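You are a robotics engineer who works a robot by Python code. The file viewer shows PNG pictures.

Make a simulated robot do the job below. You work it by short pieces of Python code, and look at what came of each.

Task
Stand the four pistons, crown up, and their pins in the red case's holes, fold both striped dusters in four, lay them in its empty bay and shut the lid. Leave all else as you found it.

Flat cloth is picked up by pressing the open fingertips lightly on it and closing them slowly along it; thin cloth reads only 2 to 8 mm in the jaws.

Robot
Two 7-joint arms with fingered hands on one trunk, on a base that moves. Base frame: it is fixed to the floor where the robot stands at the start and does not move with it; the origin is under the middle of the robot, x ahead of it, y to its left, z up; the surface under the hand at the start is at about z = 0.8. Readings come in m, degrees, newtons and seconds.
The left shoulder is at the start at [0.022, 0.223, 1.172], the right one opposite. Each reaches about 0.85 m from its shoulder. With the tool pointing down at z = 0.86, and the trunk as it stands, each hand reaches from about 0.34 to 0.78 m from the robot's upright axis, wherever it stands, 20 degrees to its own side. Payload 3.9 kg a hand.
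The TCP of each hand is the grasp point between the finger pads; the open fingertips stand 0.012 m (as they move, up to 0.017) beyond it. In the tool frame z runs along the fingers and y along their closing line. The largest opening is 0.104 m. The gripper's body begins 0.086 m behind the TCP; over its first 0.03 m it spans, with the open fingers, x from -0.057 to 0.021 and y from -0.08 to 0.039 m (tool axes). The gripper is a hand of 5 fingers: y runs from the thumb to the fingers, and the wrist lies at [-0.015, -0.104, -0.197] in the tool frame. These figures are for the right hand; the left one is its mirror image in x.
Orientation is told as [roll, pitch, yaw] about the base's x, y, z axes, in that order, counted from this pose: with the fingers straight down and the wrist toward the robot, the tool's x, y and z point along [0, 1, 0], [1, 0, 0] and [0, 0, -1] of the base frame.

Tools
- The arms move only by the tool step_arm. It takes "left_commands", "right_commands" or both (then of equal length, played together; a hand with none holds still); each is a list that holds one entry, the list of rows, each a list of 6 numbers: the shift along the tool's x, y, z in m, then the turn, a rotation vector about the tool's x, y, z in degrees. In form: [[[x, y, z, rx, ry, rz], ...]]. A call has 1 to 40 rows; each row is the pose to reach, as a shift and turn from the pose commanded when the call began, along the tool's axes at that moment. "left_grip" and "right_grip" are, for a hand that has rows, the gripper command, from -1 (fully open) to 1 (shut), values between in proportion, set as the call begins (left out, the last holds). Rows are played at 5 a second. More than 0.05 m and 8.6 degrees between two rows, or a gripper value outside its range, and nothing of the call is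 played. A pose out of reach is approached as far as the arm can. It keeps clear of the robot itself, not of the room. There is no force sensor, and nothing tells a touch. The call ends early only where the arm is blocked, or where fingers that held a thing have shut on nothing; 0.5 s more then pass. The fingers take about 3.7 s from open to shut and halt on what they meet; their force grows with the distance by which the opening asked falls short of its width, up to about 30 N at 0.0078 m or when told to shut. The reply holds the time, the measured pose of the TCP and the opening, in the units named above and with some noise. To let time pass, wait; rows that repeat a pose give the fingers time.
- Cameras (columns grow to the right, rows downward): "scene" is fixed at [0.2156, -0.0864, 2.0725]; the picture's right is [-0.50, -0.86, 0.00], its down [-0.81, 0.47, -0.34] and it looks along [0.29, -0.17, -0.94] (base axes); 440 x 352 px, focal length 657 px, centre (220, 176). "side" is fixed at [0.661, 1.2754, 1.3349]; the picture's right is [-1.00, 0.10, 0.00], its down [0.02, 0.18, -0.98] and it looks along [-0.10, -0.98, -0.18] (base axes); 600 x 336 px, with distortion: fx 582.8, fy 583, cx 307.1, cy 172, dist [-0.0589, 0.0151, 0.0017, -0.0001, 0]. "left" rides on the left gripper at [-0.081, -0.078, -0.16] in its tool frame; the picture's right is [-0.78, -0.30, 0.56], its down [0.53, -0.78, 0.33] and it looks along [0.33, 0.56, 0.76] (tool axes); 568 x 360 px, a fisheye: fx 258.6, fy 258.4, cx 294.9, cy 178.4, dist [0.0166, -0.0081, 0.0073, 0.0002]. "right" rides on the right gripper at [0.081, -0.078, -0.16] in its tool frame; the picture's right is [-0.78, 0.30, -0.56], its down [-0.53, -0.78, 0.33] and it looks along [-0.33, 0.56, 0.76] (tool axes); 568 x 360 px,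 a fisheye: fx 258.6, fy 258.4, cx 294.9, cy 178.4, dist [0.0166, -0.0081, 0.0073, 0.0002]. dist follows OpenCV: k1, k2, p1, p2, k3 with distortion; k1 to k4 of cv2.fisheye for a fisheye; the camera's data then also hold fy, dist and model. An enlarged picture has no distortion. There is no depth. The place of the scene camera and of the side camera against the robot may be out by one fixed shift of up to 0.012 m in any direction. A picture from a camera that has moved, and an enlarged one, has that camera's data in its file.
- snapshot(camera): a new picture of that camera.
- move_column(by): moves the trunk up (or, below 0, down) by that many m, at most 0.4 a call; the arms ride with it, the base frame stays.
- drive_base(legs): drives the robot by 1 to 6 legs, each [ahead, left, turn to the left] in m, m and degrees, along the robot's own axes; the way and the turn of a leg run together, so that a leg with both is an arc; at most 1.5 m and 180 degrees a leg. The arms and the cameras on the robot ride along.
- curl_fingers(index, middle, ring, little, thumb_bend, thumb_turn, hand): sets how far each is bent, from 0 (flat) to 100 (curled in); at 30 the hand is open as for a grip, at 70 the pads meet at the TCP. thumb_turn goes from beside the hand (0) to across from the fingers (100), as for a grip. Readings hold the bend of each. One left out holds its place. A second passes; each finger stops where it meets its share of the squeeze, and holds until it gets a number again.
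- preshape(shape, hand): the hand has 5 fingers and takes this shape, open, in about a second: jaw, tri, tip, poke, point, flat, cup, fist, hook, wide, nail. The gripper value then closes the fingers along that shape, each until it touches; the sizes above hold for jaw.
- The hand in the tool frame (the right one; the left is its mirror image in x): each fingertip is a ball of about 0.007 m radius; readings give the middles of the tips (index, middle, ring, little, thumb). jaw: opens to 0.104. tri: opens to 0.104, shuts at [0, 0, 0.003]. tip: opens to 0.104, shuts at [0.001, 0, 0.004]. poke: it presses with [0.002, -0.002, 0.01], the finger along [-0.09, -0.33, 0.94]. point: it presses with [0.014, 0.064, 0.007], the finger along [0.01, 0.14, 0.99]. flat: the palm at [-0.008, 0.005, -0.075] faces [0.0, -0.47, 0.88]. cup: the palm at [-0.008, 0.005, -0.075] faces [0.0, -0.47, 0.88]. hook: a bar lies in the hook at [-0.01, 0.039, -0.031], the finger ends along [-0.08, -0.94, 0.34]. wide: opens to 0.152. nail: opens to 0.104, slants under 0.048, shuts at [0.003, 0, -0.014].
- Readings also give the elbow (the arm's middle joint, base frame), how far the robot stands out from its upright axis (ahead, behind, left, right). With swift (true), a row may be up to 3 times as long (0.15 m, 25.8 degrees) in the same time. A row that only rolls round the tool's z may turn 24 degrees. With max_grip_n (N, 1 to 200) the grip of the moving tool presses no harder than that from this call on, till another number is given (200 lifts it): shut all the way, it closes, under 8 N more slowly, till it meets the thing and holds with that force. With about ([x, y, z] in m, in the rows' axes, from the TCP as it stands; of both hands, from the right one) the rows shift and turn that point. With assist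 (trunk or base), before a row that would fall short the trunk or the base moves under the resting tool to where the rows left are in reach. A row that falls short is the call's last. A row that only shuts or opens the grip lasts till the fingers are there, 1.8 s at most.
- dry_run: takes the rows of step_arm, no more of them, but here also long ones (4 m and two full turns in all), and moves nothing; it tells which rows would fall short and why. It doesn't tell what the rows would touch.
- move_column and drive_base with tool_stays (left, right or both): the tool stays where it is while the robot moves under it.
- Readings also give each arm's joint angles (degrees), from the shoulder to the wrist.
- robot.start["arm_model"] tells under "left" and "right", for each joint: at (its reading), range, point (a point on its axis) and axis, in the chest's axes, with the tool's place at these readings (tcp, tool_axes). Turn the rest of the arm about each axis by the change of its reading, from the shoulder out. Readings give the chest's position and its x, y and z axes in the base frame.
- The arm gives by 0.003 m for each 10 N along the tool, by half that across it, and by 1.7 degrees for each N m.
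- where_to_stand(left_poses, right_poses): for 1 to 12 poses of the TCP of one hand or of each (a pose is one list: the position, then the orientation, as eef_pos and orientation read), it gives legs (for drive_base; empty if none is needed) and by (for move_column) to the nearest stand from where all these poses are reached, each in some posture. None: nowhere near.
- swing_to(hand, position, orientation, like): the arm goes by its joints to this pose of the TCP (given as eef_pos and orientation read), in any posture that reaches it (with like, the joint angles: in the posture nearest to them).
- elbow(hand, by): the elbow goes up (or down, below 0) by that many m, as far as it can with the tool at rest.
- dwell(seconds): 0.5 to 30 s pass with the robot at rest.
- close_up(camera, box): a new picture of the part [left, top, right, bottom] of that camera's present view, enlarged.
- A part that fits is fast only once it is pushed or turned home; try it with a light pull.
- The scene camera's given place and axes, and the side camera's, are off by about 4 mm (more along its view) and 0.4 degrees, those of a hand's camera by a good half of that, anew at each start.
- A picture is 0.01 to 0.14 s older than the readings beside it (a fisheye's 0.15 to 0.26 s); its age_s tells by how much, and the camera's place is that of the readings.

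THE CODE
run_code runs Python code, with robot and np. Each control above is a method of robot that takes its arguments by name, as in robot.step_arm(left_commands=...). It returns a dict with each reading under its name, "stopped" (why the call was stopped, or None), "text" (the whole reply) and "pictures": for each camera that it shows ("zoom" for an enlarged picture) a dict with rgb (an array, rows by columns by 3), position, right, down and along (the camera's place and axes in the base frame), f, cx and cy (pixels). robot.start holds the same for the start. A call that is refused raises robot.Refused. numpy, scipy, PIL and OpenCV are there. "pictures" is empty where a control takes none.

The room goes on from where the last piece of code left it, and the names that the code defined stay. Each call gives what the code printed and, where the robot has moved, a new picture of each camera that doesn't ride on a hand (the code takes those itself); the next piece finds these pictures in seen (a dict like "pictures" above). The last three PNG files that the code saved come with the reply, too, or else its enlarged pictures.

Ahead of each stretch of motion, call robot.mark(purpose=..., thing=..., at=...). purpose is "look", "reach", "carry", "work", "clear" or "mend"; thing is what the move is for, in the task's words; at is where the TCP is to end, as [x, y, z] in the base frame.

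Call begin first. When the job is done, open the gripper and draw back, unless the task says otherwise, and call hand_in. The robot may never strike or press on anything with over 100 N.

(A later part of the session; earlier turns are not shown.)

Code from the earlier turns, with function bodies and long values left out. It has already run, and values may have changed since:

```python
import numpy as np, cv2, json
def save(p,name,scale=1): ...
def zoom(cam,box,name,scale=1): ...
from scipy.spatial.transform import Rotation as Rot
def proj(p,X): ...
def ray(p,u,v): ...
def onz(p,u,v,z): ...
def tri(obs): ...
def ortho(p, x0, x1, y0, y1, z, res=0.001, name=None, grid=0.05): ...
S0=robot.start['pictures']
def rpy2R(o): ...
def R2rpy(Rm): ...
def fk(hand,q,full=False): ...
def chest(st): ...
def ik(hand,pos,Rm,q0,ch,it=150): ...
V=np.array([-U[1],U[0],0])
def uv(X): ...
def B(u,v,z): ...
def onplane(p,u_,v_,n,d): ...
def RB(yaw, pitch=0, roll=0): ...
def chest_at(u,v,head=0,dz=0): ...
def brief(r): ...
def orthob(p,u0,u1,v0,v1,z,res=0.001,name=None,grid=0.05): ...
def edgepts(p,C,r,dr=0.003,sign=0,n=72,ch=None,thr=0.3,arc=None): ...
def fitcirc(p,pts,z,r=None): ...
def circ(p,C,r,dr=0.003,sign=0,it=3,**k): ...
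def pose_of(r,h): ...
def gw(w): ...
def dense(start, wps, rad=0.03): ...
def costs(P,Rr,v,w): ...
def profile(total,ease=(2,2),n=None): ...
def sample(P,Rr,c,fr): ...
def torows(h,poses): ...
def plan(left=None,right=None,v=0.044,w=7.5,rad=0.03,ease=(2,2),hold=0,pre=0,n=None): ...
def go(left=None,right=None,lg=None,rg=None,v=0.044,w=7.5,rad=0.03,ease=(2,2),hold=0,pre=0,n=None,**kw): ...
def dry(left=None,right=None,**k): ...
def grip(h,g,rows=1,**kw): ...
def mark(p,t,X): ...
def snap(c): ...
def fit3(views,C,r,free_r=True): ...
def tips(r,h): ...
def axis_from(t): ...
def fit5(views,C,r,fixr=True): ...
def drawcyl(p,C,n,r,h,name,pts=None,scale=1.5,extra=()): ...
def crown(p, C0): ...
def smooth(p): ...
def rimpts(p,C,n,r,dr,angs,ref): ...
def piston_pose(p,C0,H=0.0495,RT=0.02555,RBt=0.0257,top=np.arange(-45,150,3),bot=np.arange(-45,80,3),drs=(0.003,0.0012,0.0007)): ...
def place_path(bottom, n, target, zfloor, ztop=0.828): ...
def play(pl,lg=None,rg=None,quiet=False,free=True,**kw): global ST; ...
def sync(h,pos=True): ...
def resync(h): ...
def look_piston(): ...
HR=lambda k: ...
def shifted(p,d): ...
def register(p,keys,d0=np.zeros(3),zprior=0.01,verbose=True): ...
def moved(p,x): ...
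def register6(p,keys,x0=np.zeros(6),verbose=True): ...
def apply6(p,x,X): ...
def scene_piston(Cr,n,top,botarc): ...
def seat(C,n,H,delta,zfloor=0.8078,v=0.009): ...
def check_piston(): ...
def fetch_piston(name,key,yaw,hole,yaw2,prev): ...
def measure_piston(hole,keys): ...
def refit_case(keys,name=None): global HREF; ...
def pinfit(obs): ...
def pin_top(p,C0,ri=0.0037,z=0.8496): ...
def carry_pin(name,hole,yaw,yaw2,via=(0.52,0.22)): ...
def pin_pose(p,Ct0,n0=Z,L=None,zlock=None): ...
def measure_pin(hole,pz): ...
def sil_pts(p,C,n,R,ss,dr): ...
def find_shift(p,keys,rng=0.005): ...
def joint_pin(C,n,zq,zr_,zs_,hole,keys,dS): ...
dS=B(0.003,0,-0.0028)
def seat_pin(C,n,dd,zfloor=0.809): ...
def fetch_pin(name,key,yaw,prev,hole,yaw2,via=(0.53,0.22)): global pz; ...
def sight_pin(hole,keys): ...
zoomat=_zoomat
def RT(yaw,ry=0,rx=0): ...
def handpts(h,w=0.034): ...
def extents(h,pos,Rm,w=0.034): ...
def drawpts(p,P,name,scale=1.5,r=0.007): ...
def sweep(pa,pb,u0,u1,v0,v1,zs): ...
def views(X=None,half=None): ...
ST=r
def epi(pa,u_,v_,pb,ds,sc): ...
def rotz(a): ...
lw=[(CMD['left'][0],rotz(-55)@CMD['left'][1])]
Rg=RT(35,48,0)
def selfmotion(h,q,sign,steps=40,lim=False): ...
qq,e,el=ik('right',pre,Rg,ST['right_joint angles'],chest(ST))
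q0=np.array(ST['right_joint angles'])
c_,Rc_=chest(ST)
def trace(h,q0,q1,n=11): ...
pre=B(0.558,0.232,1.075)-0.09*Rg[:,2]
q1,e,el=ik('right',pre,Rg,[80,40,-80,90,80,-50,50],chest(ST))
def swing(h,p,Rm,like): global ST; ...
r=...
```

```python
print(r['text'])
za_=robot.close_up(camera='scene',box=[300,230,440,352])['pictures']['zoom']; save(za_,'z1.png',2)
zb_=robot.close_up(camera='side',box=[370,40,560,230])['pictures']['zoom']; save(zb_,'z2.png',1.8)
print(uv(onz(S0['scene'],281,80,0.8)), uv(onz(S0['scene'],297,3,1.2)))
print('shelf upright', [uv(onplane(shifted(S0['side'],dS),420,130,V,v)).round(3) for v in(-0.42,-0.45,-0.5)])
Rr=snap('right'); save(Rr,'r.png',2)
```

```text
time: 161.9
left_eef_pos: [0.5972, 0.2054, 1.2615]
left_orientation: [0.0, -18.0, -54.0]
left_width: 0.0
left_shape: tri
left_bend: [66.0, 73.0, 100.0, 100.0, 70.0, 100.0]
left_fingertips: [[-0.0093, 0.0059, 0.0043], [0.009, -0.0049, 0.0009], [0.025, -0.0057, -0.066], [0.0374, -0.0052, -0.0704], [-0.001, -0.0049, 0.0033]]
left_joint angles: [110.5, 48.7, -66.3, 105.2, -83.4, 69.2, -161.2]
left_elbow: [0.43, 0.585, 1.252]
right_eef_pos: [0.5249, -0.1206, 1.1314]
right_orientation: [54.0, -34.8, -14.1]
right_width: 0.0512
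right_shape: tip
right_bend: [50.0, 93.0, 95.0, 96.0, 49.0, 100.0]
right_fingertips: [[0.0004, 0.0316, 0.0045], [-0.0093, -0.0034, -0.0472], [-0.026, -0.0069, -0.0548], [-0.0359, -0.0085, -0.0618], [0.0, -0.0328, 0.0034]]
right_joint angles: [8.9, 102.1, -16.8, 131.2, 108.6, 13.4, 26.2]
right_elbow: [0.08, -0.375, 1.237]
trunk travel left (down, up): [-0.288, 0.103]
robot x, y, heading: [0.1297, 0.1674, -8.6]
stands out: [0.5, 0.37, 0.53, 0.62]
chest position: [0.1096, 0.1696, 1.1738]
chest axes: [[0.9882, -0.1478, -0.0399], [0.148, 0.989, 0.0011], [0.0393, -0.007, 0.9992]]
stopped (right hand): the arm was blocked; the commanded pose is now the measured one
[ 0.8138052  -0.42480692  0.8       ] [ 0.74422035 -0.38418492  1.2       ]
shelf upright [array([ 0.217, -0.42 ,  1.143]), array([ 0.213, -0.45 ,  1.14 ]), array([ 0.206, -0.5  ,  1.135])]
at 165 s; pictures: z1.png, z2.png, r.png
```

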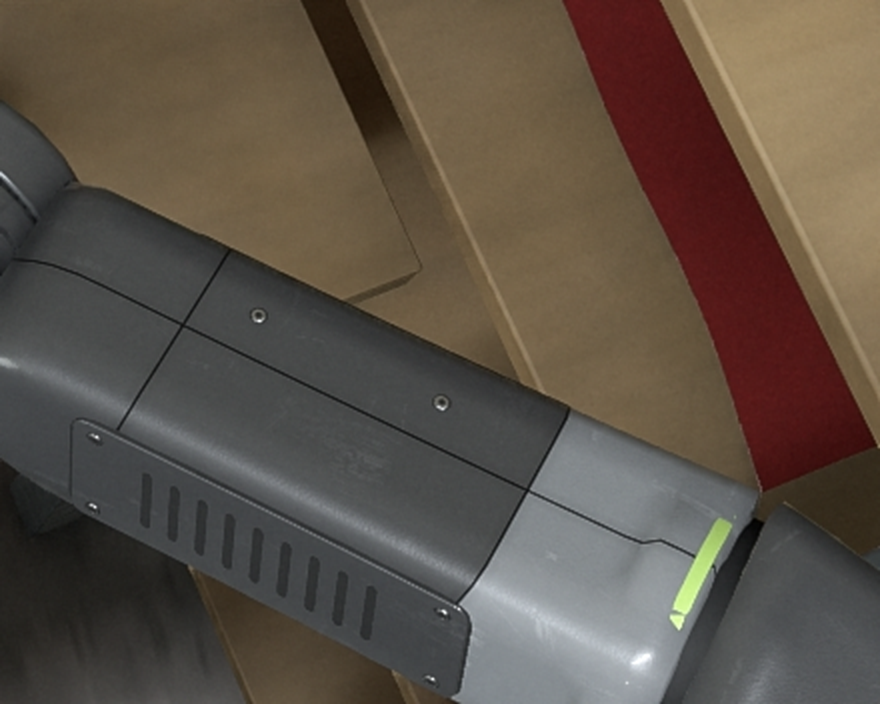

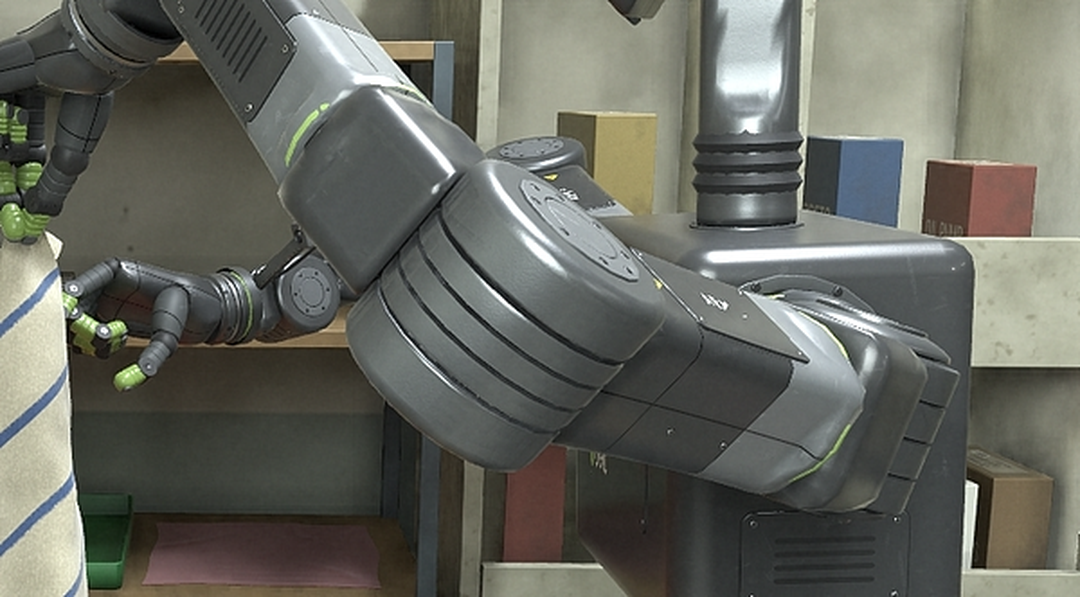

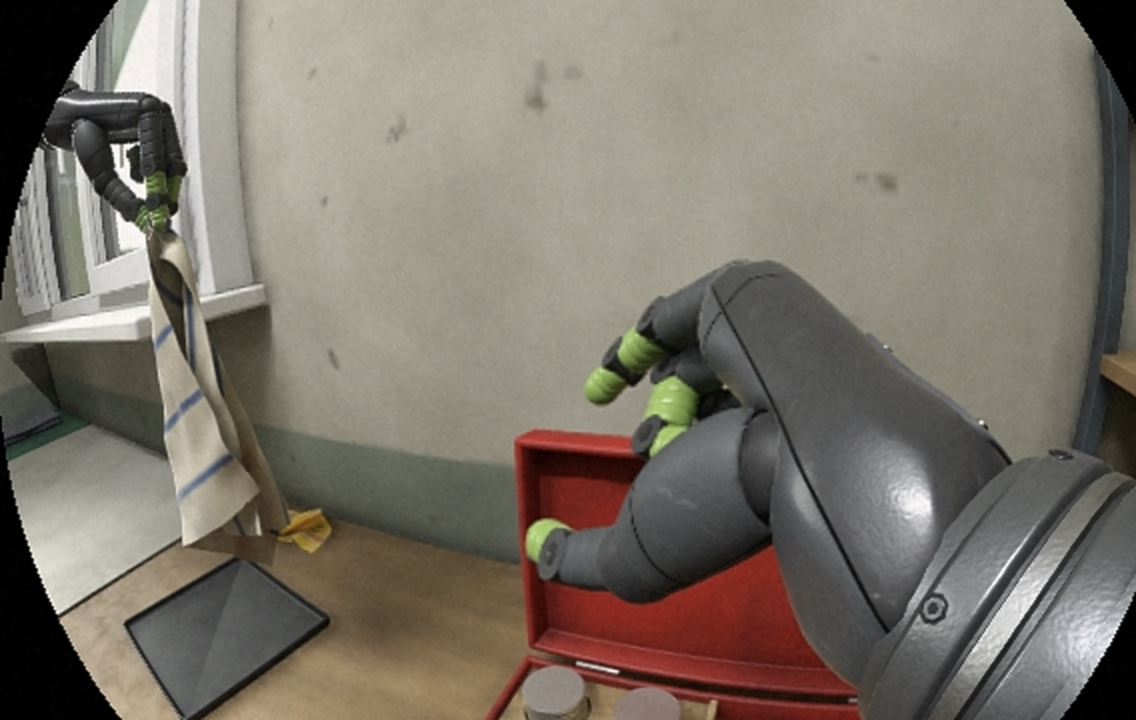

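```python
mark('mend','right elbow, away from the shelf',pose_of(ST,'right')[0]+0.07*V)
r=robot.drive_base(legs=[[0.0,0.07,0.0]]); ST=r; brief(r); resync('left'); resync('right'); print(r['stands out'],r['left_fingertips'])
Rr=snap('right'); save(Rr,'r.png',2)
zb_=robot.close_up(camera='side',box=[400,40,600,336])['pictures']['zoom']; save(zb_,'z2.png',1.8)
```

```text
left uvz [0.5585 0.3679 1.2609] rpy(bench) [ -0.1 -18.  -45.1] w 0.0 q [110.4, 49.1, -66.2, 105.3, -83.2, 69.2, -161.4] elb [0.33 0.72 1.25]
right uvz [0.5369 0.033  1.1317] rpy(bench) [ 53.9 -34.7  -5.2] w 0.0512 q [8.6, 102.3, -16.3, 131.3, 109.2, 13.4, 25.9] elb [ 0.14 -0.29  1.24]
t 167.2 stopped None base [0.1373, 0.2415, -8.7] chest [0.1207, 0.2403, 1.1732]
[0.5, 0.38, 0.53, 0.62] [[-0.0093, 0.0059, 0.0043], [0.009, -0.0049, 0.0009], [0.025, -0.0057, -0.066], [0.0374, -0.0052, -0.0704], [-0.001, -0.0049, 0.0033]]
at 168 s; pictures: scene, side, r.png, z2.png
```

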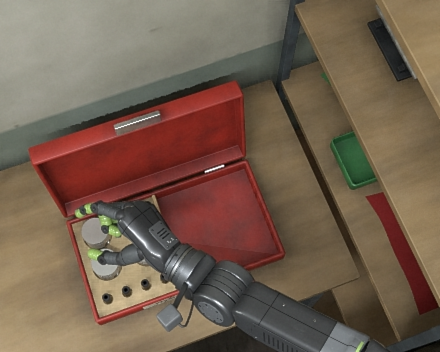

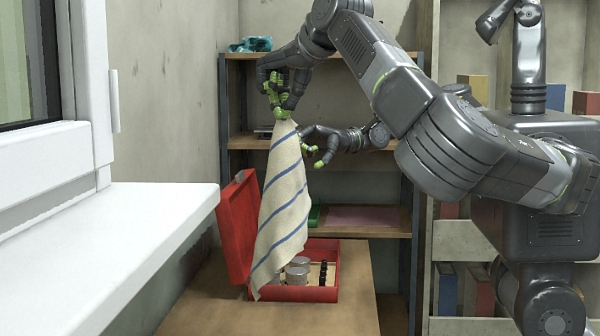

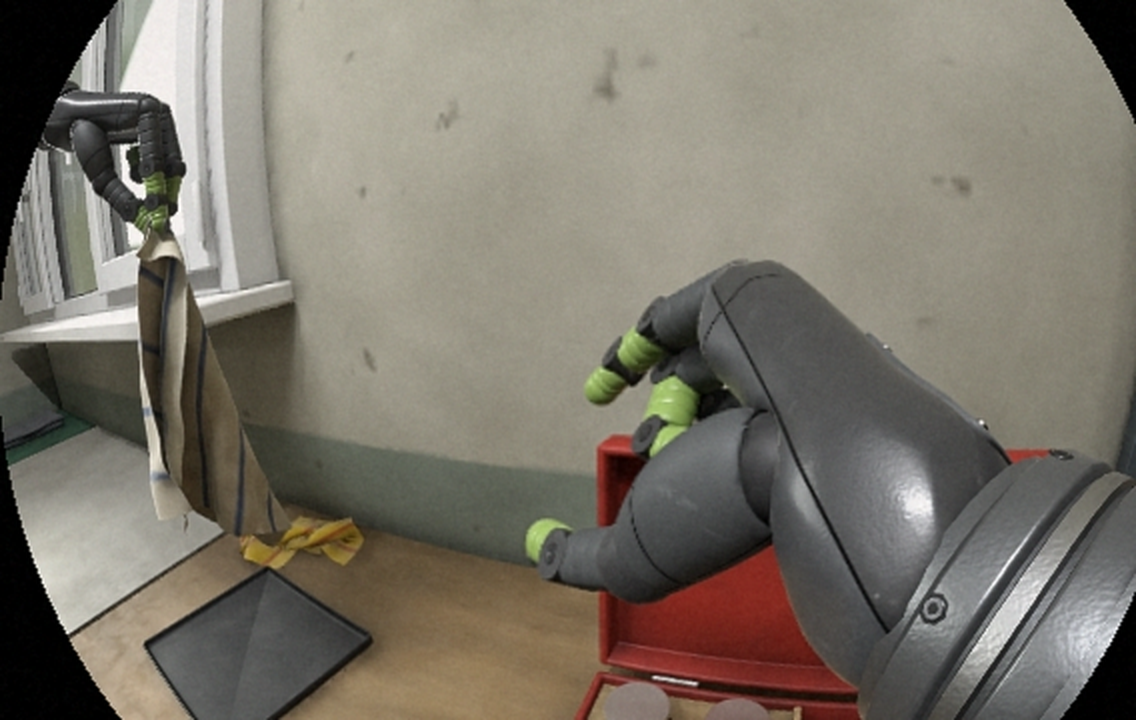

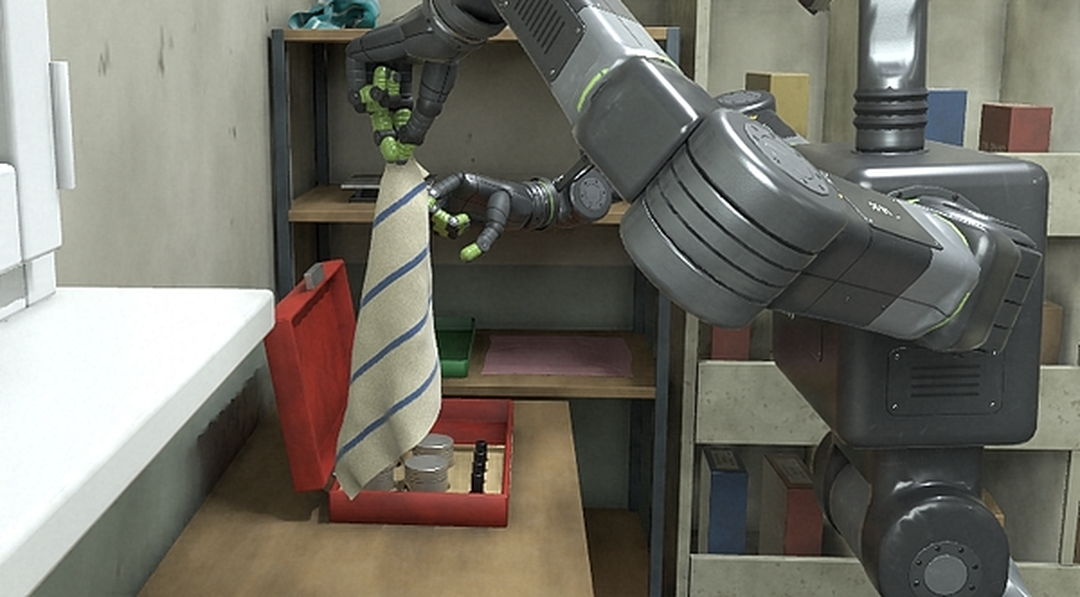

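```python
c_,Rc_=chest(ST); q0=np.array(ST['right_joint angles'])
Rg=RT(30,48,0); pre=B(0.556,0.300,1.075)-0.105*Rg[:,2]
q1,e,el=ik('right',pre,Rg,[70,35,-60,90,100,-60,30],chest(ST)); print(uv(pre).round(3),q1.round(0),e); trace('right',q0,q1)
```

```text
[0.595 0.232 1.145] [ 80.  37. -55.  91. 103. -65.  37.] 2.51195648475291e-06
   0.0 [0.54 0.03 1.13] hand [ 0.33 -0.17  1.11] [0.58 0.05 1.24] elb [ 0.14 -0.29  1.24]
   0.1 [0.55 0.02 1.13] hand [ 0.34 -0.18  1.1 ] [0.59 0.03 1.25] elb [ 0.14 -0.29  1.2 ]
   0.2 [0.57 0.01 1.12] hand [ 0.36 -0.19  1.1 ] [0.61 0.03 1.25] elb [ 0.15 -0.29  1.17]
   0.3 [0.58 0.02 1.12] hand [ 0.38 -0.19  1.1 ] [0.63 0.03 1.25] elb [ 0.16 -0.29  1.13]
   0.4 [0.59 0.03 1.11] hand [ 0.4  -0.19  1.09] [0.64 0.04 1.25] elb [ 0.19 -0.28  1.11]
   0.5 [0.6  0.06 1.11] hand [ 0.43 -0.17  1.09] [0.66 0.07 1.25] elb [ 0.22 -0.27  1.09]
   0.6 [0.61 0.09 1.11] hand [ 0.46 -0.15  1.09] [0.67 0.1  1.26] elb [ 0.26 -0.25  1.08]
   0.7 [0.62 0.12 1.12] hand [ 0.48 -0.12  1.1 ] [0.68 0.14 1.27] elb [ 0.29 -0.23  1.08]
   0.8 [0.61 0.16 1.13] hand [ 0.5  -0.09  1.1 ] [0.68 0.19 1.29] elb [ 0.33 -0.21  1.09]
   0.9 [0.61 0.2  1.14] hand [ 0.52 -0.05  1.12] [0.68 0.23 1.31] elb [ 0.36 -0.18  1.1 ]
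   1.0 [0.6  0.23 1.15] hand [ 0.53 -0.    1.13] [0.67 0.26 1.34] elb [ 0.39 -0.15  1.13]
at 168 s; pictures: none, as the robot has not moved
```

```python
mark('reach','white duster, the next corner',pre)
try: r=swing('right',pre,Rg,q1)
except robot.Refused as ex: print('refused',ex)
print(r['left_fingertips'],r['stands out'])
def trio(X,hl=70,hr=70,box=(235,150,335,260)):
    a=zoomat('left',X,hl); b=zoomat('right',X,hr); c=shifted(robot.close_up(camera='side',box=list(box))['pictures']['zoom'],dS)
    save(a,'z1.png',1.6); save(b,'z2.png',1.6); save(c,'z3.png',1.6); return a,b,c
za,zr_,zb=trio(B(0.556,0.32,1.08),75,75)
```

```text
left uvz [0.5595 0.369  1.2607] rpy(bench) [ -0.2 -18.1 -45.1] w 0.0 q [110.1, 48.9, -65.3, 105.3, -83.4, 69.8, -161.2] elb [0.34 0.72 1.25]
right uvz [0.5951 0.2328 1.1454] rpy(bench) [48.1  0.3 30.1] w 0.0512 q [94.6, 41.5, -75.9, 91.4, 117.7, -53.2, 32.2] elb [ 0.38 -0.17  1.19]
t 172.1 stopped None base [0.1373, 0.2413, -8.7] chest [0.1225, 0.2412, 1.1722]
[[-0.0093, 0.0059, 0.0043], [0.009, -0.0049, 0.0009], [0.025, -0.0057, -0.066], [0.0374, -0.0052, -0.0704], [-0.001, -0.0049, 0.0033]] [0.57, 0.37, 0.53, 0.5]
at 174 s; pictures: scene, side, z1.png, z2.png, z3.png
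```

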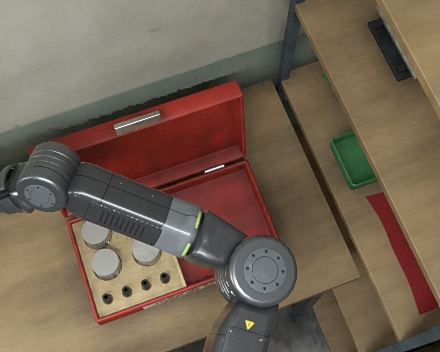

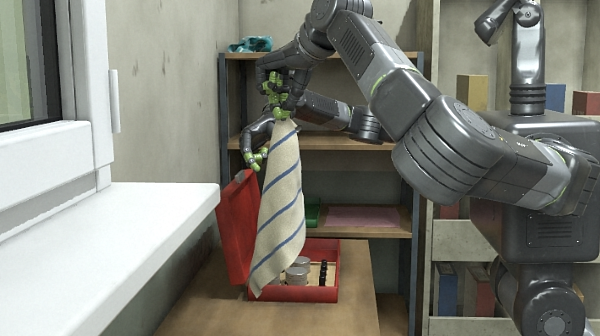

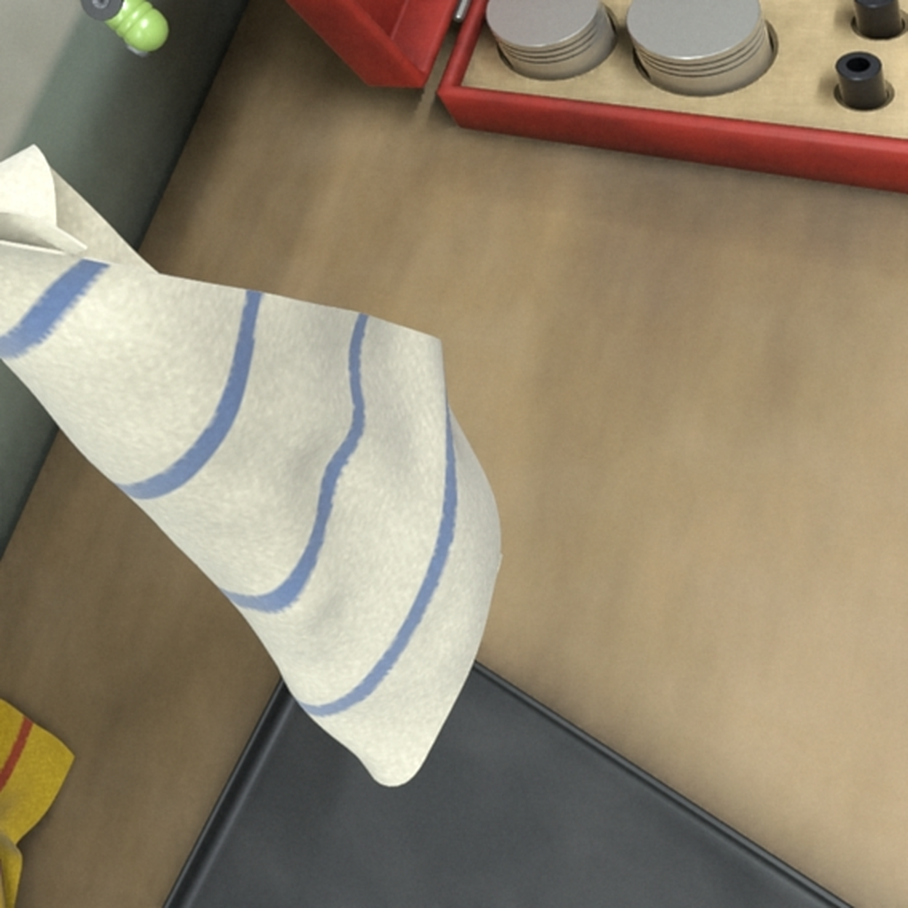

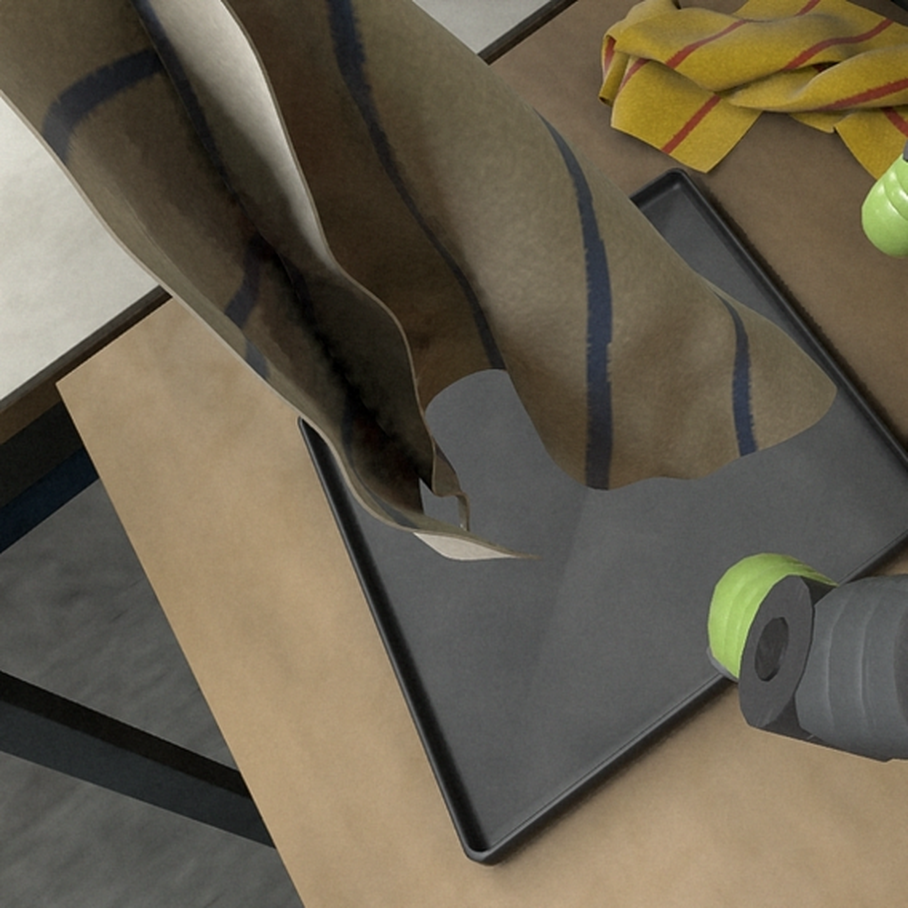

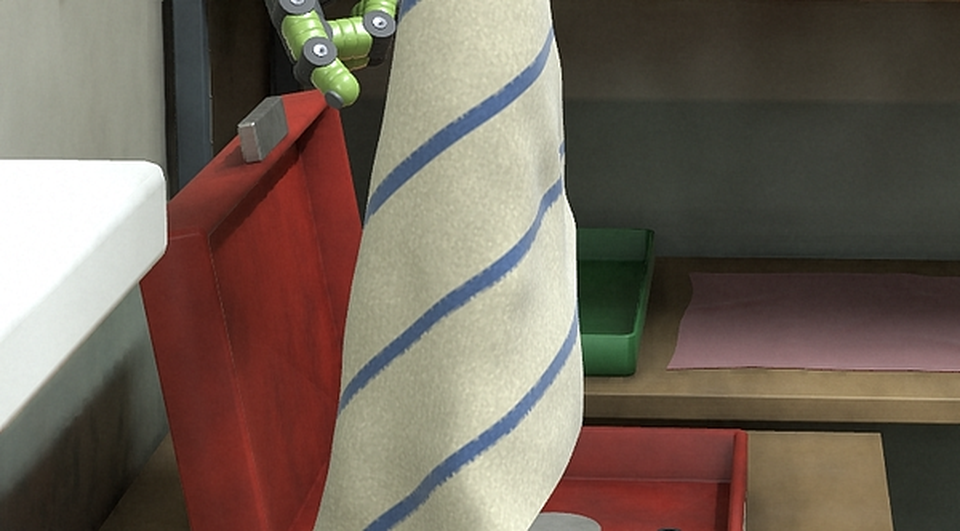

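```python
r=robot.dwell(seconds=2.0); ST=r
za2,zr2,zb2=trio(B(0.556,0.32,1.08),75,75)
zc=robot.close_up(camera='left',box=[285,195,355,255])['pictures']['zoom']; save(zc,'z3.png',1.3)
```

```text
at 176 s; pictures: scene, side, z1.png, z2.png, z3.png
```

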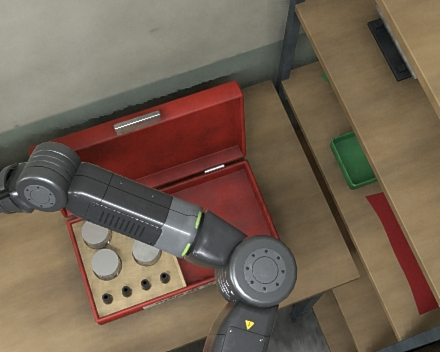

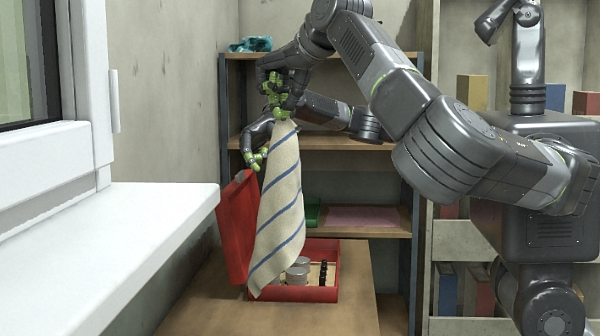

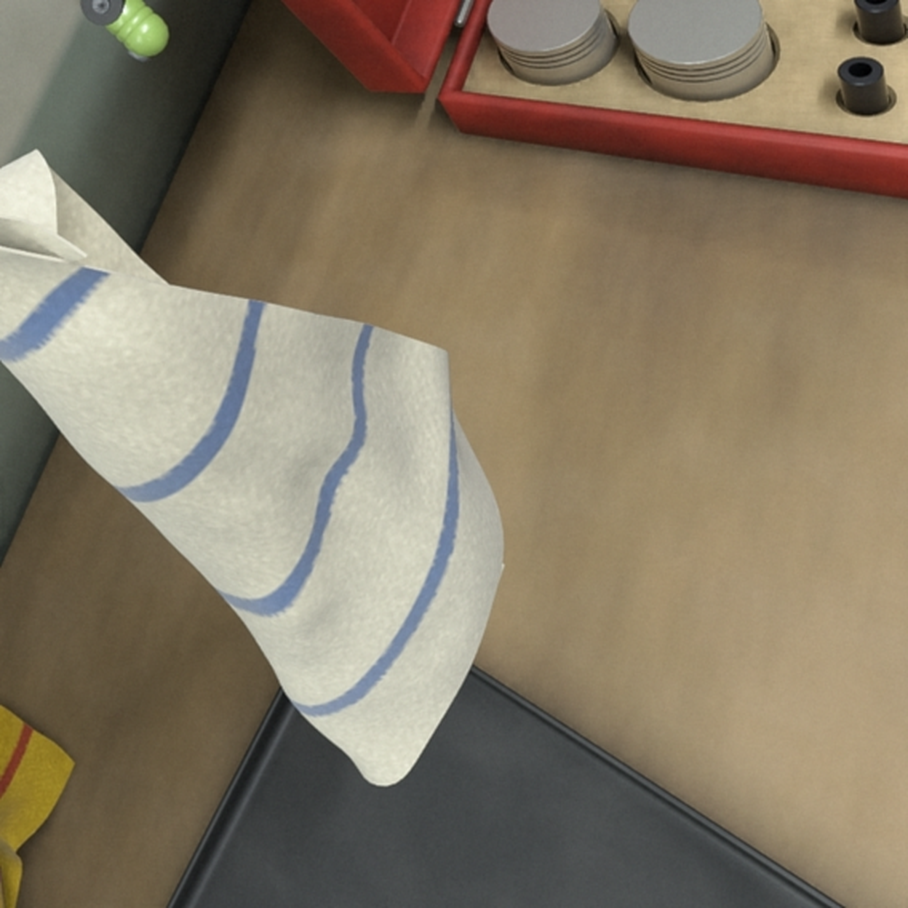

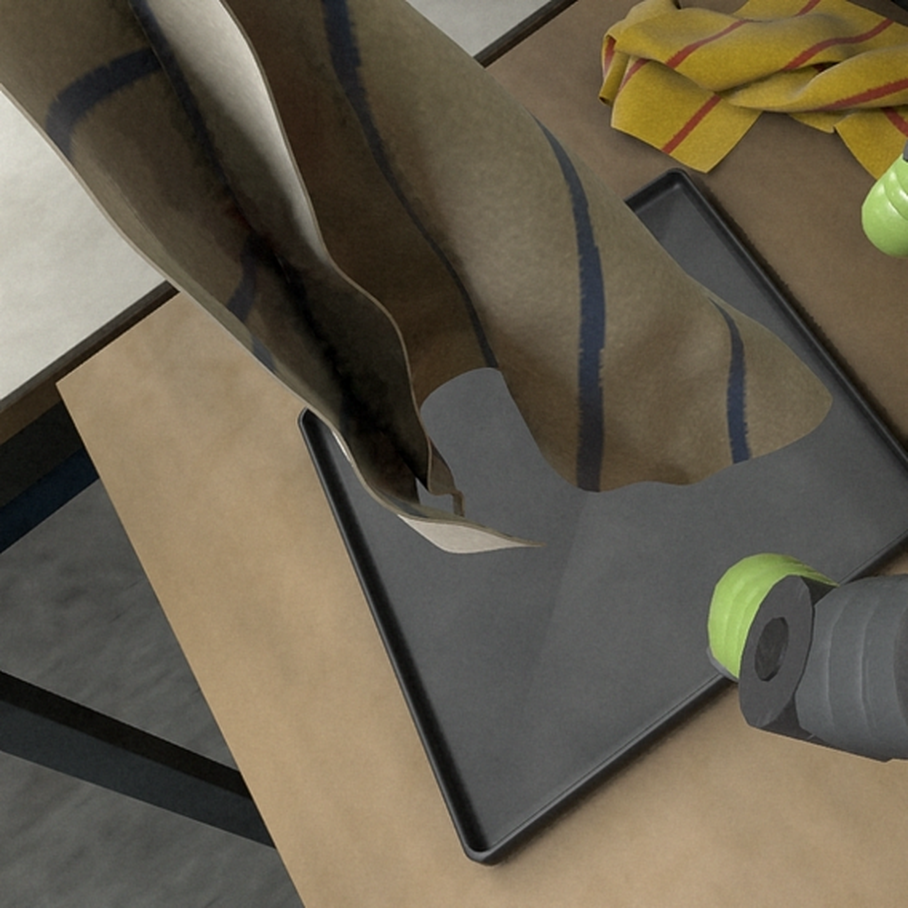

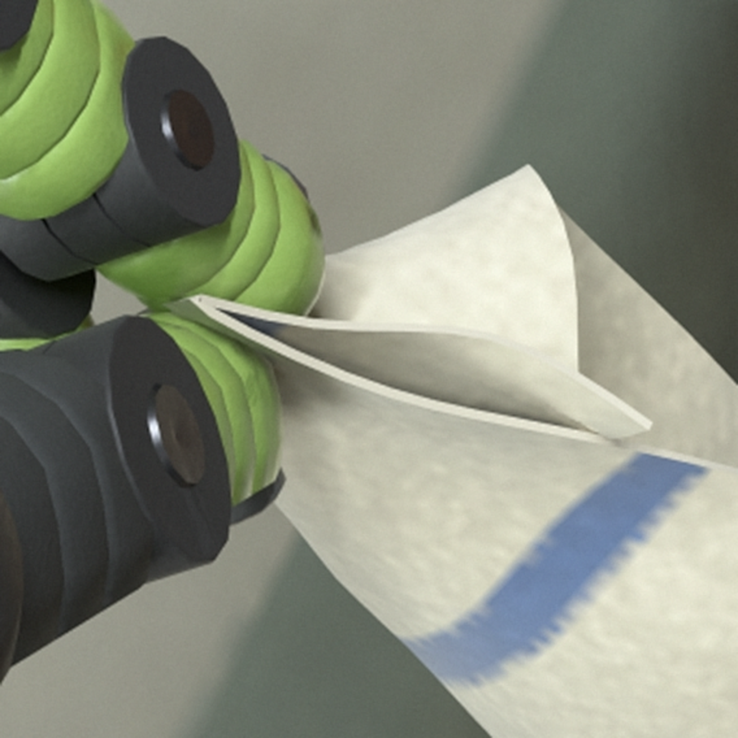

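```python
za,zr_=za2,zr2
for n,(a,b) in dict(s3=((257,301),(66,157)),s4=((367,324),(264,356)),s5=((446,351),(400,510))).items():
    X,e=tri([(za,a[0]/1.6,a[1]/1.6),(zr_,b[0]/1.6,b[1]/1.6)]); print(n,uv(X).round(4),np.round(e,4))
print('s5 ray'); 
for l in epi(za,446/1.6,351/1.6,zr_,np.arange(0.30,0.37,0.01),1.6): print('   ',l)
for n,px in dict(Bc=(545,546),low=(455,553),E2a=(328,258),E2b=(397,325),E2c=(430,488),D=(463,512)).items():
    print(n)
    for l in epi(zr_,px[0]/1.6,px[1]/1.6,za,np.arange(0.24,0.36,0.02),1.6): print('   ',l)
zr3=robot.close_up(camera='right',box=[170,215,230,260])['pictures']['zoom']; save(zr3,'z1.png',1.6)
print(proj(snap('right'),onz(zr_,450/1.6,510/1.6,1.07)))
```

```text
s3 [0.5306 0.3383 1.1819] [0.0017 0.0017]
s4 [0.5295 0.3226 1.1359] [0.0012 0.0012]
s5 [0.5273 0.3103 1.0928] [0.0021 0.0021]
s5 ray
    (np.float64(0.3), [0.519, 0.319, 1.119], [277.0, 443.0])
    (np.float64(0.31), [0.523, 0.316, 1.11], [325.0, 460.0])
    (np.float64(0.32), [0.526, 0.314, 1.101], [370.0, 476.0])
    (np.float64(0.33), [0.529, 0.311, 1.092], [413.0, 491.0])
    (np.float64(0.34), [0.533, 0.308, 1.083], [455.0, 505.0])
    (np.float64(0.35), [0.536, 0.306, 1.074], [494.0, 519.0])
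    (np.float64(0.36), [0.54, 0.303, 1.065], [531.0, 532.0])
    (np.float64(0.37), [0.543, 0.3, 1.056], [567.0, 545.0])
Bc
    (np.float64(0.24), [0.544, 0.268, 1.112], [415.0, 163.0])
    (np.float64(0.26), [0.543, 0.278, 1.095], [428.0, 226.0])
    (np.float64(0.28), [0.541, 0.289, 1.078], [440.0, 288.0])
    (np.float64(0.3), [0.54, 0.3, 1.062], [452.0, 348.0])
    (np.float64(0.32), [0.539, 0.311, 1.045], [464.0, 406.0])
    (np.float64(0.34), [0.537, 0.322, 1.028], [475.0, 462.0])
low
    (np.float64(0.24), [0.533, 0.275, 1.118], [443.0, 182.0])
    (np.float64(0.26), [0.531, 0.286, 1.102], [459.0, 250.0])
    (np.float64(0.28), [0.528, 0.298, 1.085], [474.0, 317.0])
    (np.float64(0.3), [0.526, 0.309, 1.069], [489.0, 382.0])
    (np.float64(0.32), [0.523, 0.321, 1.053], [504.0, 446.0])
    (np.float64(0.34), [0.521, 0.332, 1.037], [518.0, 508.0])
E2a
    (np.float64(0.24), [0.548, 0.315, 1.152], [284.0, 247.0])
    (np.float64(0.26), [0.547, 0.33, 1.138], [289.0, 325.0])
    (np.float64(0.28), [0.546, 0.344, 1.125], [294.0, 403.0])
    (np.float64(0.3), [0.545, 0.359, 1.111], [299.0, 479.0])
    (np.float64(0.32), [0.544, 0.374, 1.098], [303.0, 555.0])
    (np.float64(0.34), [0.543, 0.389, 1.085], [308.0, 629.0])
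E2b
    (np.float64(0.24), [0.55, 0.303, 1.14], [313.0, 227.0])
    (np.float64(0.26), [0.548, 0.317, 1.126], [320.0, 301.0])
    (np.float64(0.28), [0.547, 0.331, 1.111], [327.0, 373.0])
    (np.float64(0.3), [0.546, 0.345, 1.097], [333.0, 444.0])
    (np.float64(0.32), [0.545, 0.359, 1.082], [339.0, 514.0])
    (np.float64(0.34), [0.544, 0.373, 1.068], [346.0, 582.0])
E2c
    (np.float64(0.24), [0.537, 0.284, 1.124], [410.0, 198.0])
    (np.float64(0.26), [0.534, 0.296, 1.109], [424.0, 269.0])
    (np.float64(0.28), [0.532, 0.308, 1.093], [437.0, 338.0])
    (np.float64(0.3), [0.53, 0.321, 1.077], [450.0, 405.0])
    (np.float64(0.32), [0.528, 0.333, 1.061], [463.0, 471.0])
    (np.float64(0.34), [0.526, 0.345, 1.046], [475.0, 535.0])
D
    (np.float64(0.24), [0.538, 0.279, 1.12], [416.0, 187.0])
    (np.float64(0.26), [0.536, 0.29, 1.104], [430.0, 256.0])
    (np.float64(0.28), [0.534, 0.302, 1.088], [443.0, 322.0])
    (np.float64(0.3), [0.532, 0.314, 1.072], [456.0, 387.0])
    (np.float64(0.32), [0.53, 0.326, 1.056], [469.0, 451.0])
    (np.float64(0.34), [0.528, 0.337, 1.04], [481.0, 513.0])
[214.28730896 249.64497637]
at 176 s; pictures: z1.png
```

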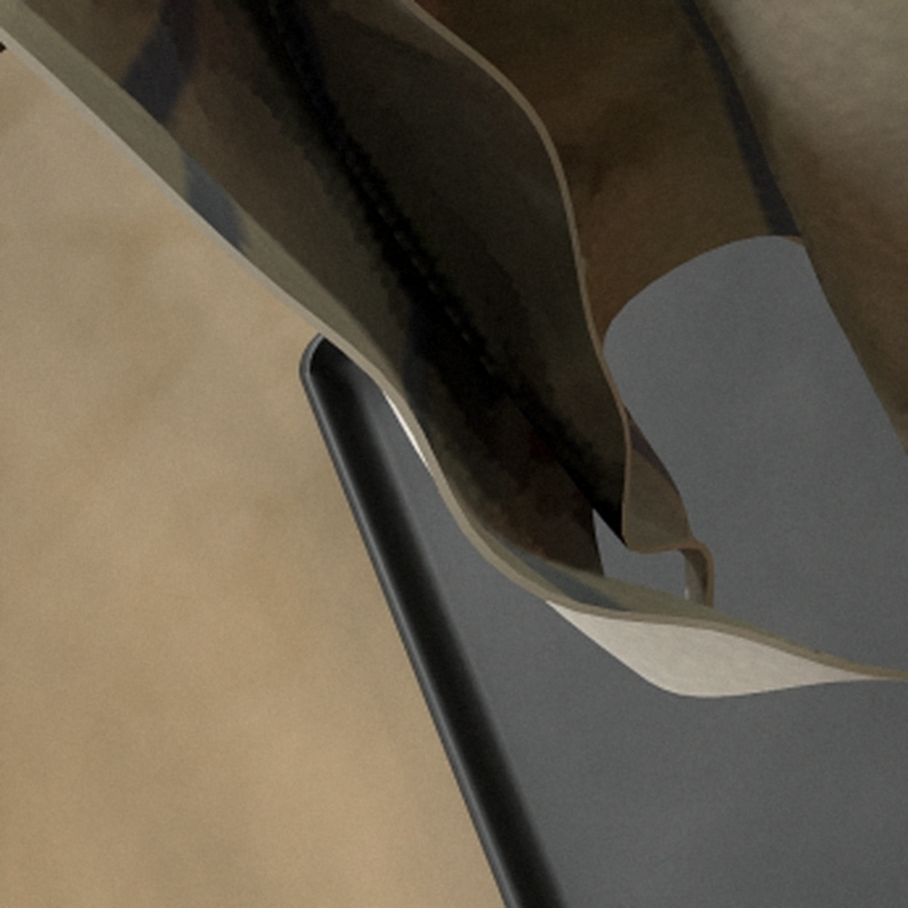

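```python
Rg=RT(5,62,0); g=B(0.532,0.3155,1.0765); pre=g-0.04*Rg[:,2]
dry(right=[(pre,Rg),(g,Rg),(B(0.56,0.2,1.12),RT(0,5,0)),(B(0.48,0.18,0.95),RT(0,0,0)),(B(0.63,0.18,0.82),RT(0,0,0))])
mark('reach','white duster, the next corner',g)
r=go(right=[(pre-0.015*Rg[:,2],Rg,0.015),(pre,Rg)],rg=gw(0.04),v=0.03,ease=(2,2)); print(r['right_fingertips'],r['stands out'])
ft=np.array(r['right_fingertips'])[[0,4]]
P=[g+Rg@t for t in ft]+[g+Rg@np.array([0,0,0.004])]
za=zoomat('left',g,55); zr_=zoomat('right',g,45); drawpts(za,P,'z1.png',1.5); drawpts(zr_,P,'z2.png',1.5)
```

```text
every row is in reach
right fingertips at the last pose, as now bent (base frame): [[0.683, 0.076, 0.816], [0.646, 0.073, 0.867], [0.641, 0.058, 0.875], [0.638, 0.047, 0.882], [0.619, 0.086, 0.817]]
right 7 rows -> [0.5354 0.2803 1.0948] err mm [ 0.3 -0.  -0.5] deg [ 0.2 -0.1  0. ] w 0.0369 q [88, 49, -84, 125, 50, -33, 115]
[[0.0, 0.0269, 0.0043], [-0.0093, -0.0034, -0.0472], [-0.026, -0.0069, -0.0548], [-0.0359, -0.0085, -0.0618], [0.0002, -0.0271, 0.0033]] [0.5, 0.37, 0.53, 0.52]
at 178 s; pictures: scene, side, z1.png, z2.png
```

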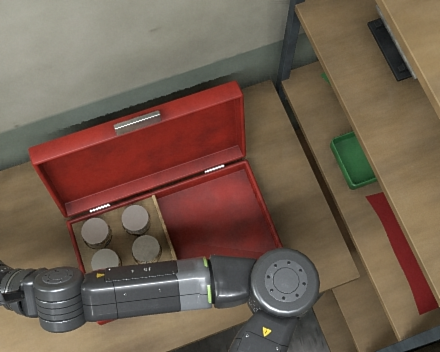

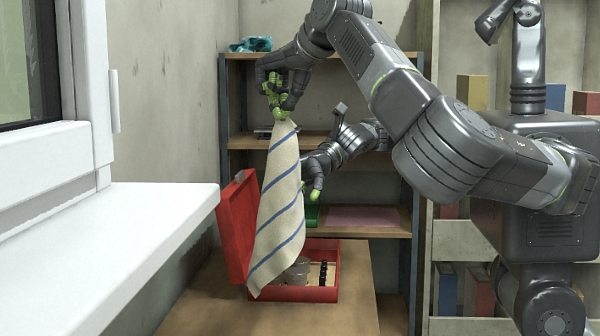

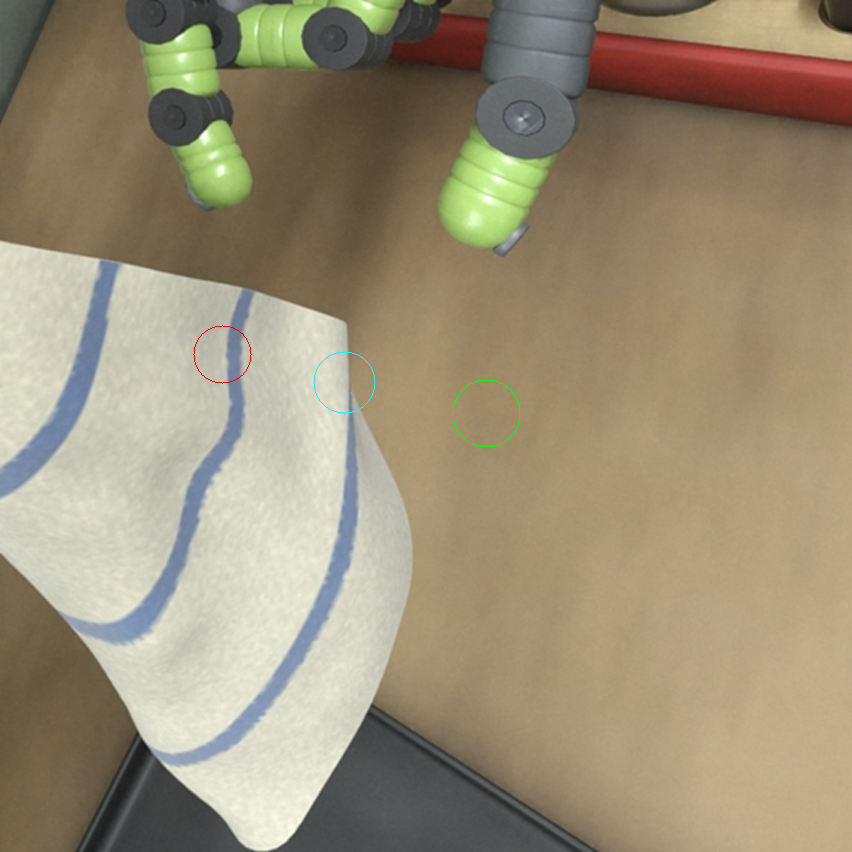

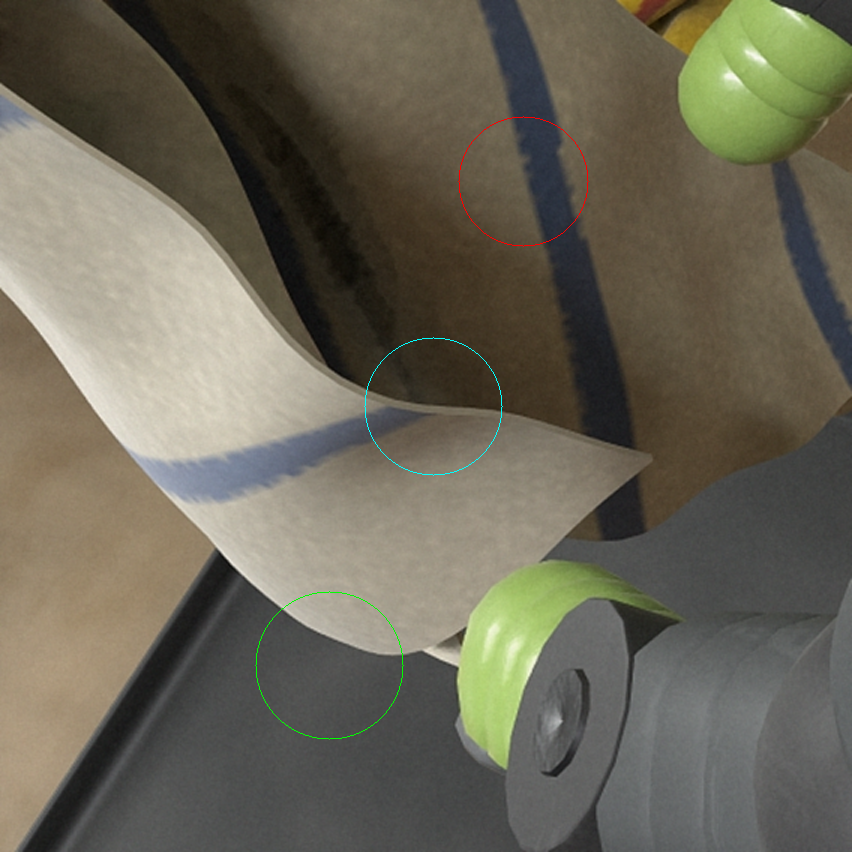

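```python
tt=lambda X:(Rg.T@(X-g)).round(4)
for n,obs in dict(Bc=[(zr2,545/1.6,546/1.6),(zr_,652/1.5,459/1.5)],s5=[(zr2,405/1.6,513/1.6),(zr_,418/1.5,409/1.5),(za,347/1.5,323/1.5)],s4=[(zr_,8/1.5,92/1.5),(za,247/1.5,291/1.5)]).items():
    X,e=tri(obs); print(n,uv(X).round(4),np.round(e,4),tt(X))
for n,(a,b) in dict(s5in=((200,490),(353,480)),low=((390,655),(405,520))).items():
    print(n)
    for l in epi(zr_,a[0]/1.5,a[1]/1.5,za,np.arange(0.22,0.30,0.01),1.5): print('   ',l,tt(B(*l[1])))
```

```text
Bc [0.5391 0.3066 1.053 ] [0.0006 0.0006] [-0.0252  0.0063  0.0026]
s5 [0.5269 0.3097 1.0891] [0.0016 0.0018 0.0025] [ 0.0086 -0.0056 -0.0106]
s4 [0.5293 0.3236 1.1351] [0.0011 0.0011] [ 0.0556 -0.002  -0.0202]
s5in
    (np.float64(0.22), [0.513, 0.325, 1.092], [408.0, 412.0]) [ 0.0189 -0.0181  0.0025]
    (np.float64(0.23), [0.515, 0.332, 1.085], [397.0, 453.0]) [ 0.0159 -0.0155  0.0118]
    (np.float64(0.24), [0.517, 0.339, 1.078], [385.0, 493.0]) [ 0.0129 -0.0129  0.0211]
    (np.float64(0.25), [0.519, 0.346, 1.072], [374.0, 531.0]) [ 0.0108 -0.0103  0.0299]
    (np.float64(0.26), [0.521, 0.353, 1.065], [364.0, 570.0]) [ 0.0078 -0.0077  0.0392]
    (np.float64(0.27), [0.523, 0.361, 1.058], [353.0, 607.0]) [ 0.0053 -0.005   0.0494]
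    (np.float64(0.28), [0.525, 0.368, 1.051], [343.0, 643.0]) [ 0.0023 -0.0024  0.0587]
    (np.float64(0.29), [0.527, 0.375, 1.045], [333.0, 679.0]) [0.0002 0.0002 0.0675]
low
    (np.float64(0.22), [0.507, 0.31, 1.076], [481.0, 378.0]) [-0.002  -0.0254 -0.0027]
    (np.float64(0.23), [0.509, 0.316, 1.068], [473.0, 417.0]) [-0.0063 -0.0229  0.0062]
    (np.float64(0.24), [0.511, 0.322, 1.061], [464.0, 454.0]) [-0.0098 -0.0204  0.0146]
    (np.float64(0.25), [0.512, 0.329, 1.053], [456.0, 490.0]) [-0.0136 -0.0187  0.0244]
    (np.float64(0.26), [0.514, 0.335, 1.046], [448.0, 526.0]) [-0.0171 -0.0162  0.0329]
    (np.float64(0.27), [0.516, 0.341, 1.038], [440.0, 560.0]) [-0.0214 -0.0137  0.0417]
    (np.float64(0.28), [0.518, 0.348, 1.031], [432.0, 594.0]) [-0.0244 -0.0111  0.051 ]
    (np.float64(0.29), [0.52, 0.354, 1.023], [425.0, 627.0]) [-0.0287 -0.0086  0.0599]
at 178 s; pictures: none, as the robot has not moved
```

```python
sync('right'); g2=g+Rg@np.array([-0.003,-0.003,0.006])
r=go(right=[(g2,Rg)],v=0.016,ease=(1,1.5))
r=grip('right',1,rows=1,max_grip_n=15); print(r['right_fingertips'],r['right_bend'])
za=zoomat('left',g2,55,'z1.png'); zr_=zoomat('right',g2,45,'z2.png')
```

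```text
right 5 rows -> [0.5293 0.3192 1.071 ] err mm [ 0.6  0.1 -0. ] deg [ 0.2 -0.1  0. ] w 0.0369 q [82, 41, -82, 124, 39, -38, 121]
right 1 rows -> [0.529  0.3194 1.0711] err mm [0.3 0.3 0.1] deg [ 0.2 -0.1  0. ] w 0.0 q [82, 41, -82, 124, 39, -38, 121]
[[0.0018, 0.004, 0.0044], [-0.0093, -0.0034, -0.0472], [-0.026, -0.0069, -0.0548], [-0.0359, -0.0085, -0.0618], [0.0002, -0.0095, 0.0038]] [67.0, 93.0, 95.0, 96.0, 70.0, 100.0]
at 181 s; pictures: scene, side, z1.png, z2.png
```

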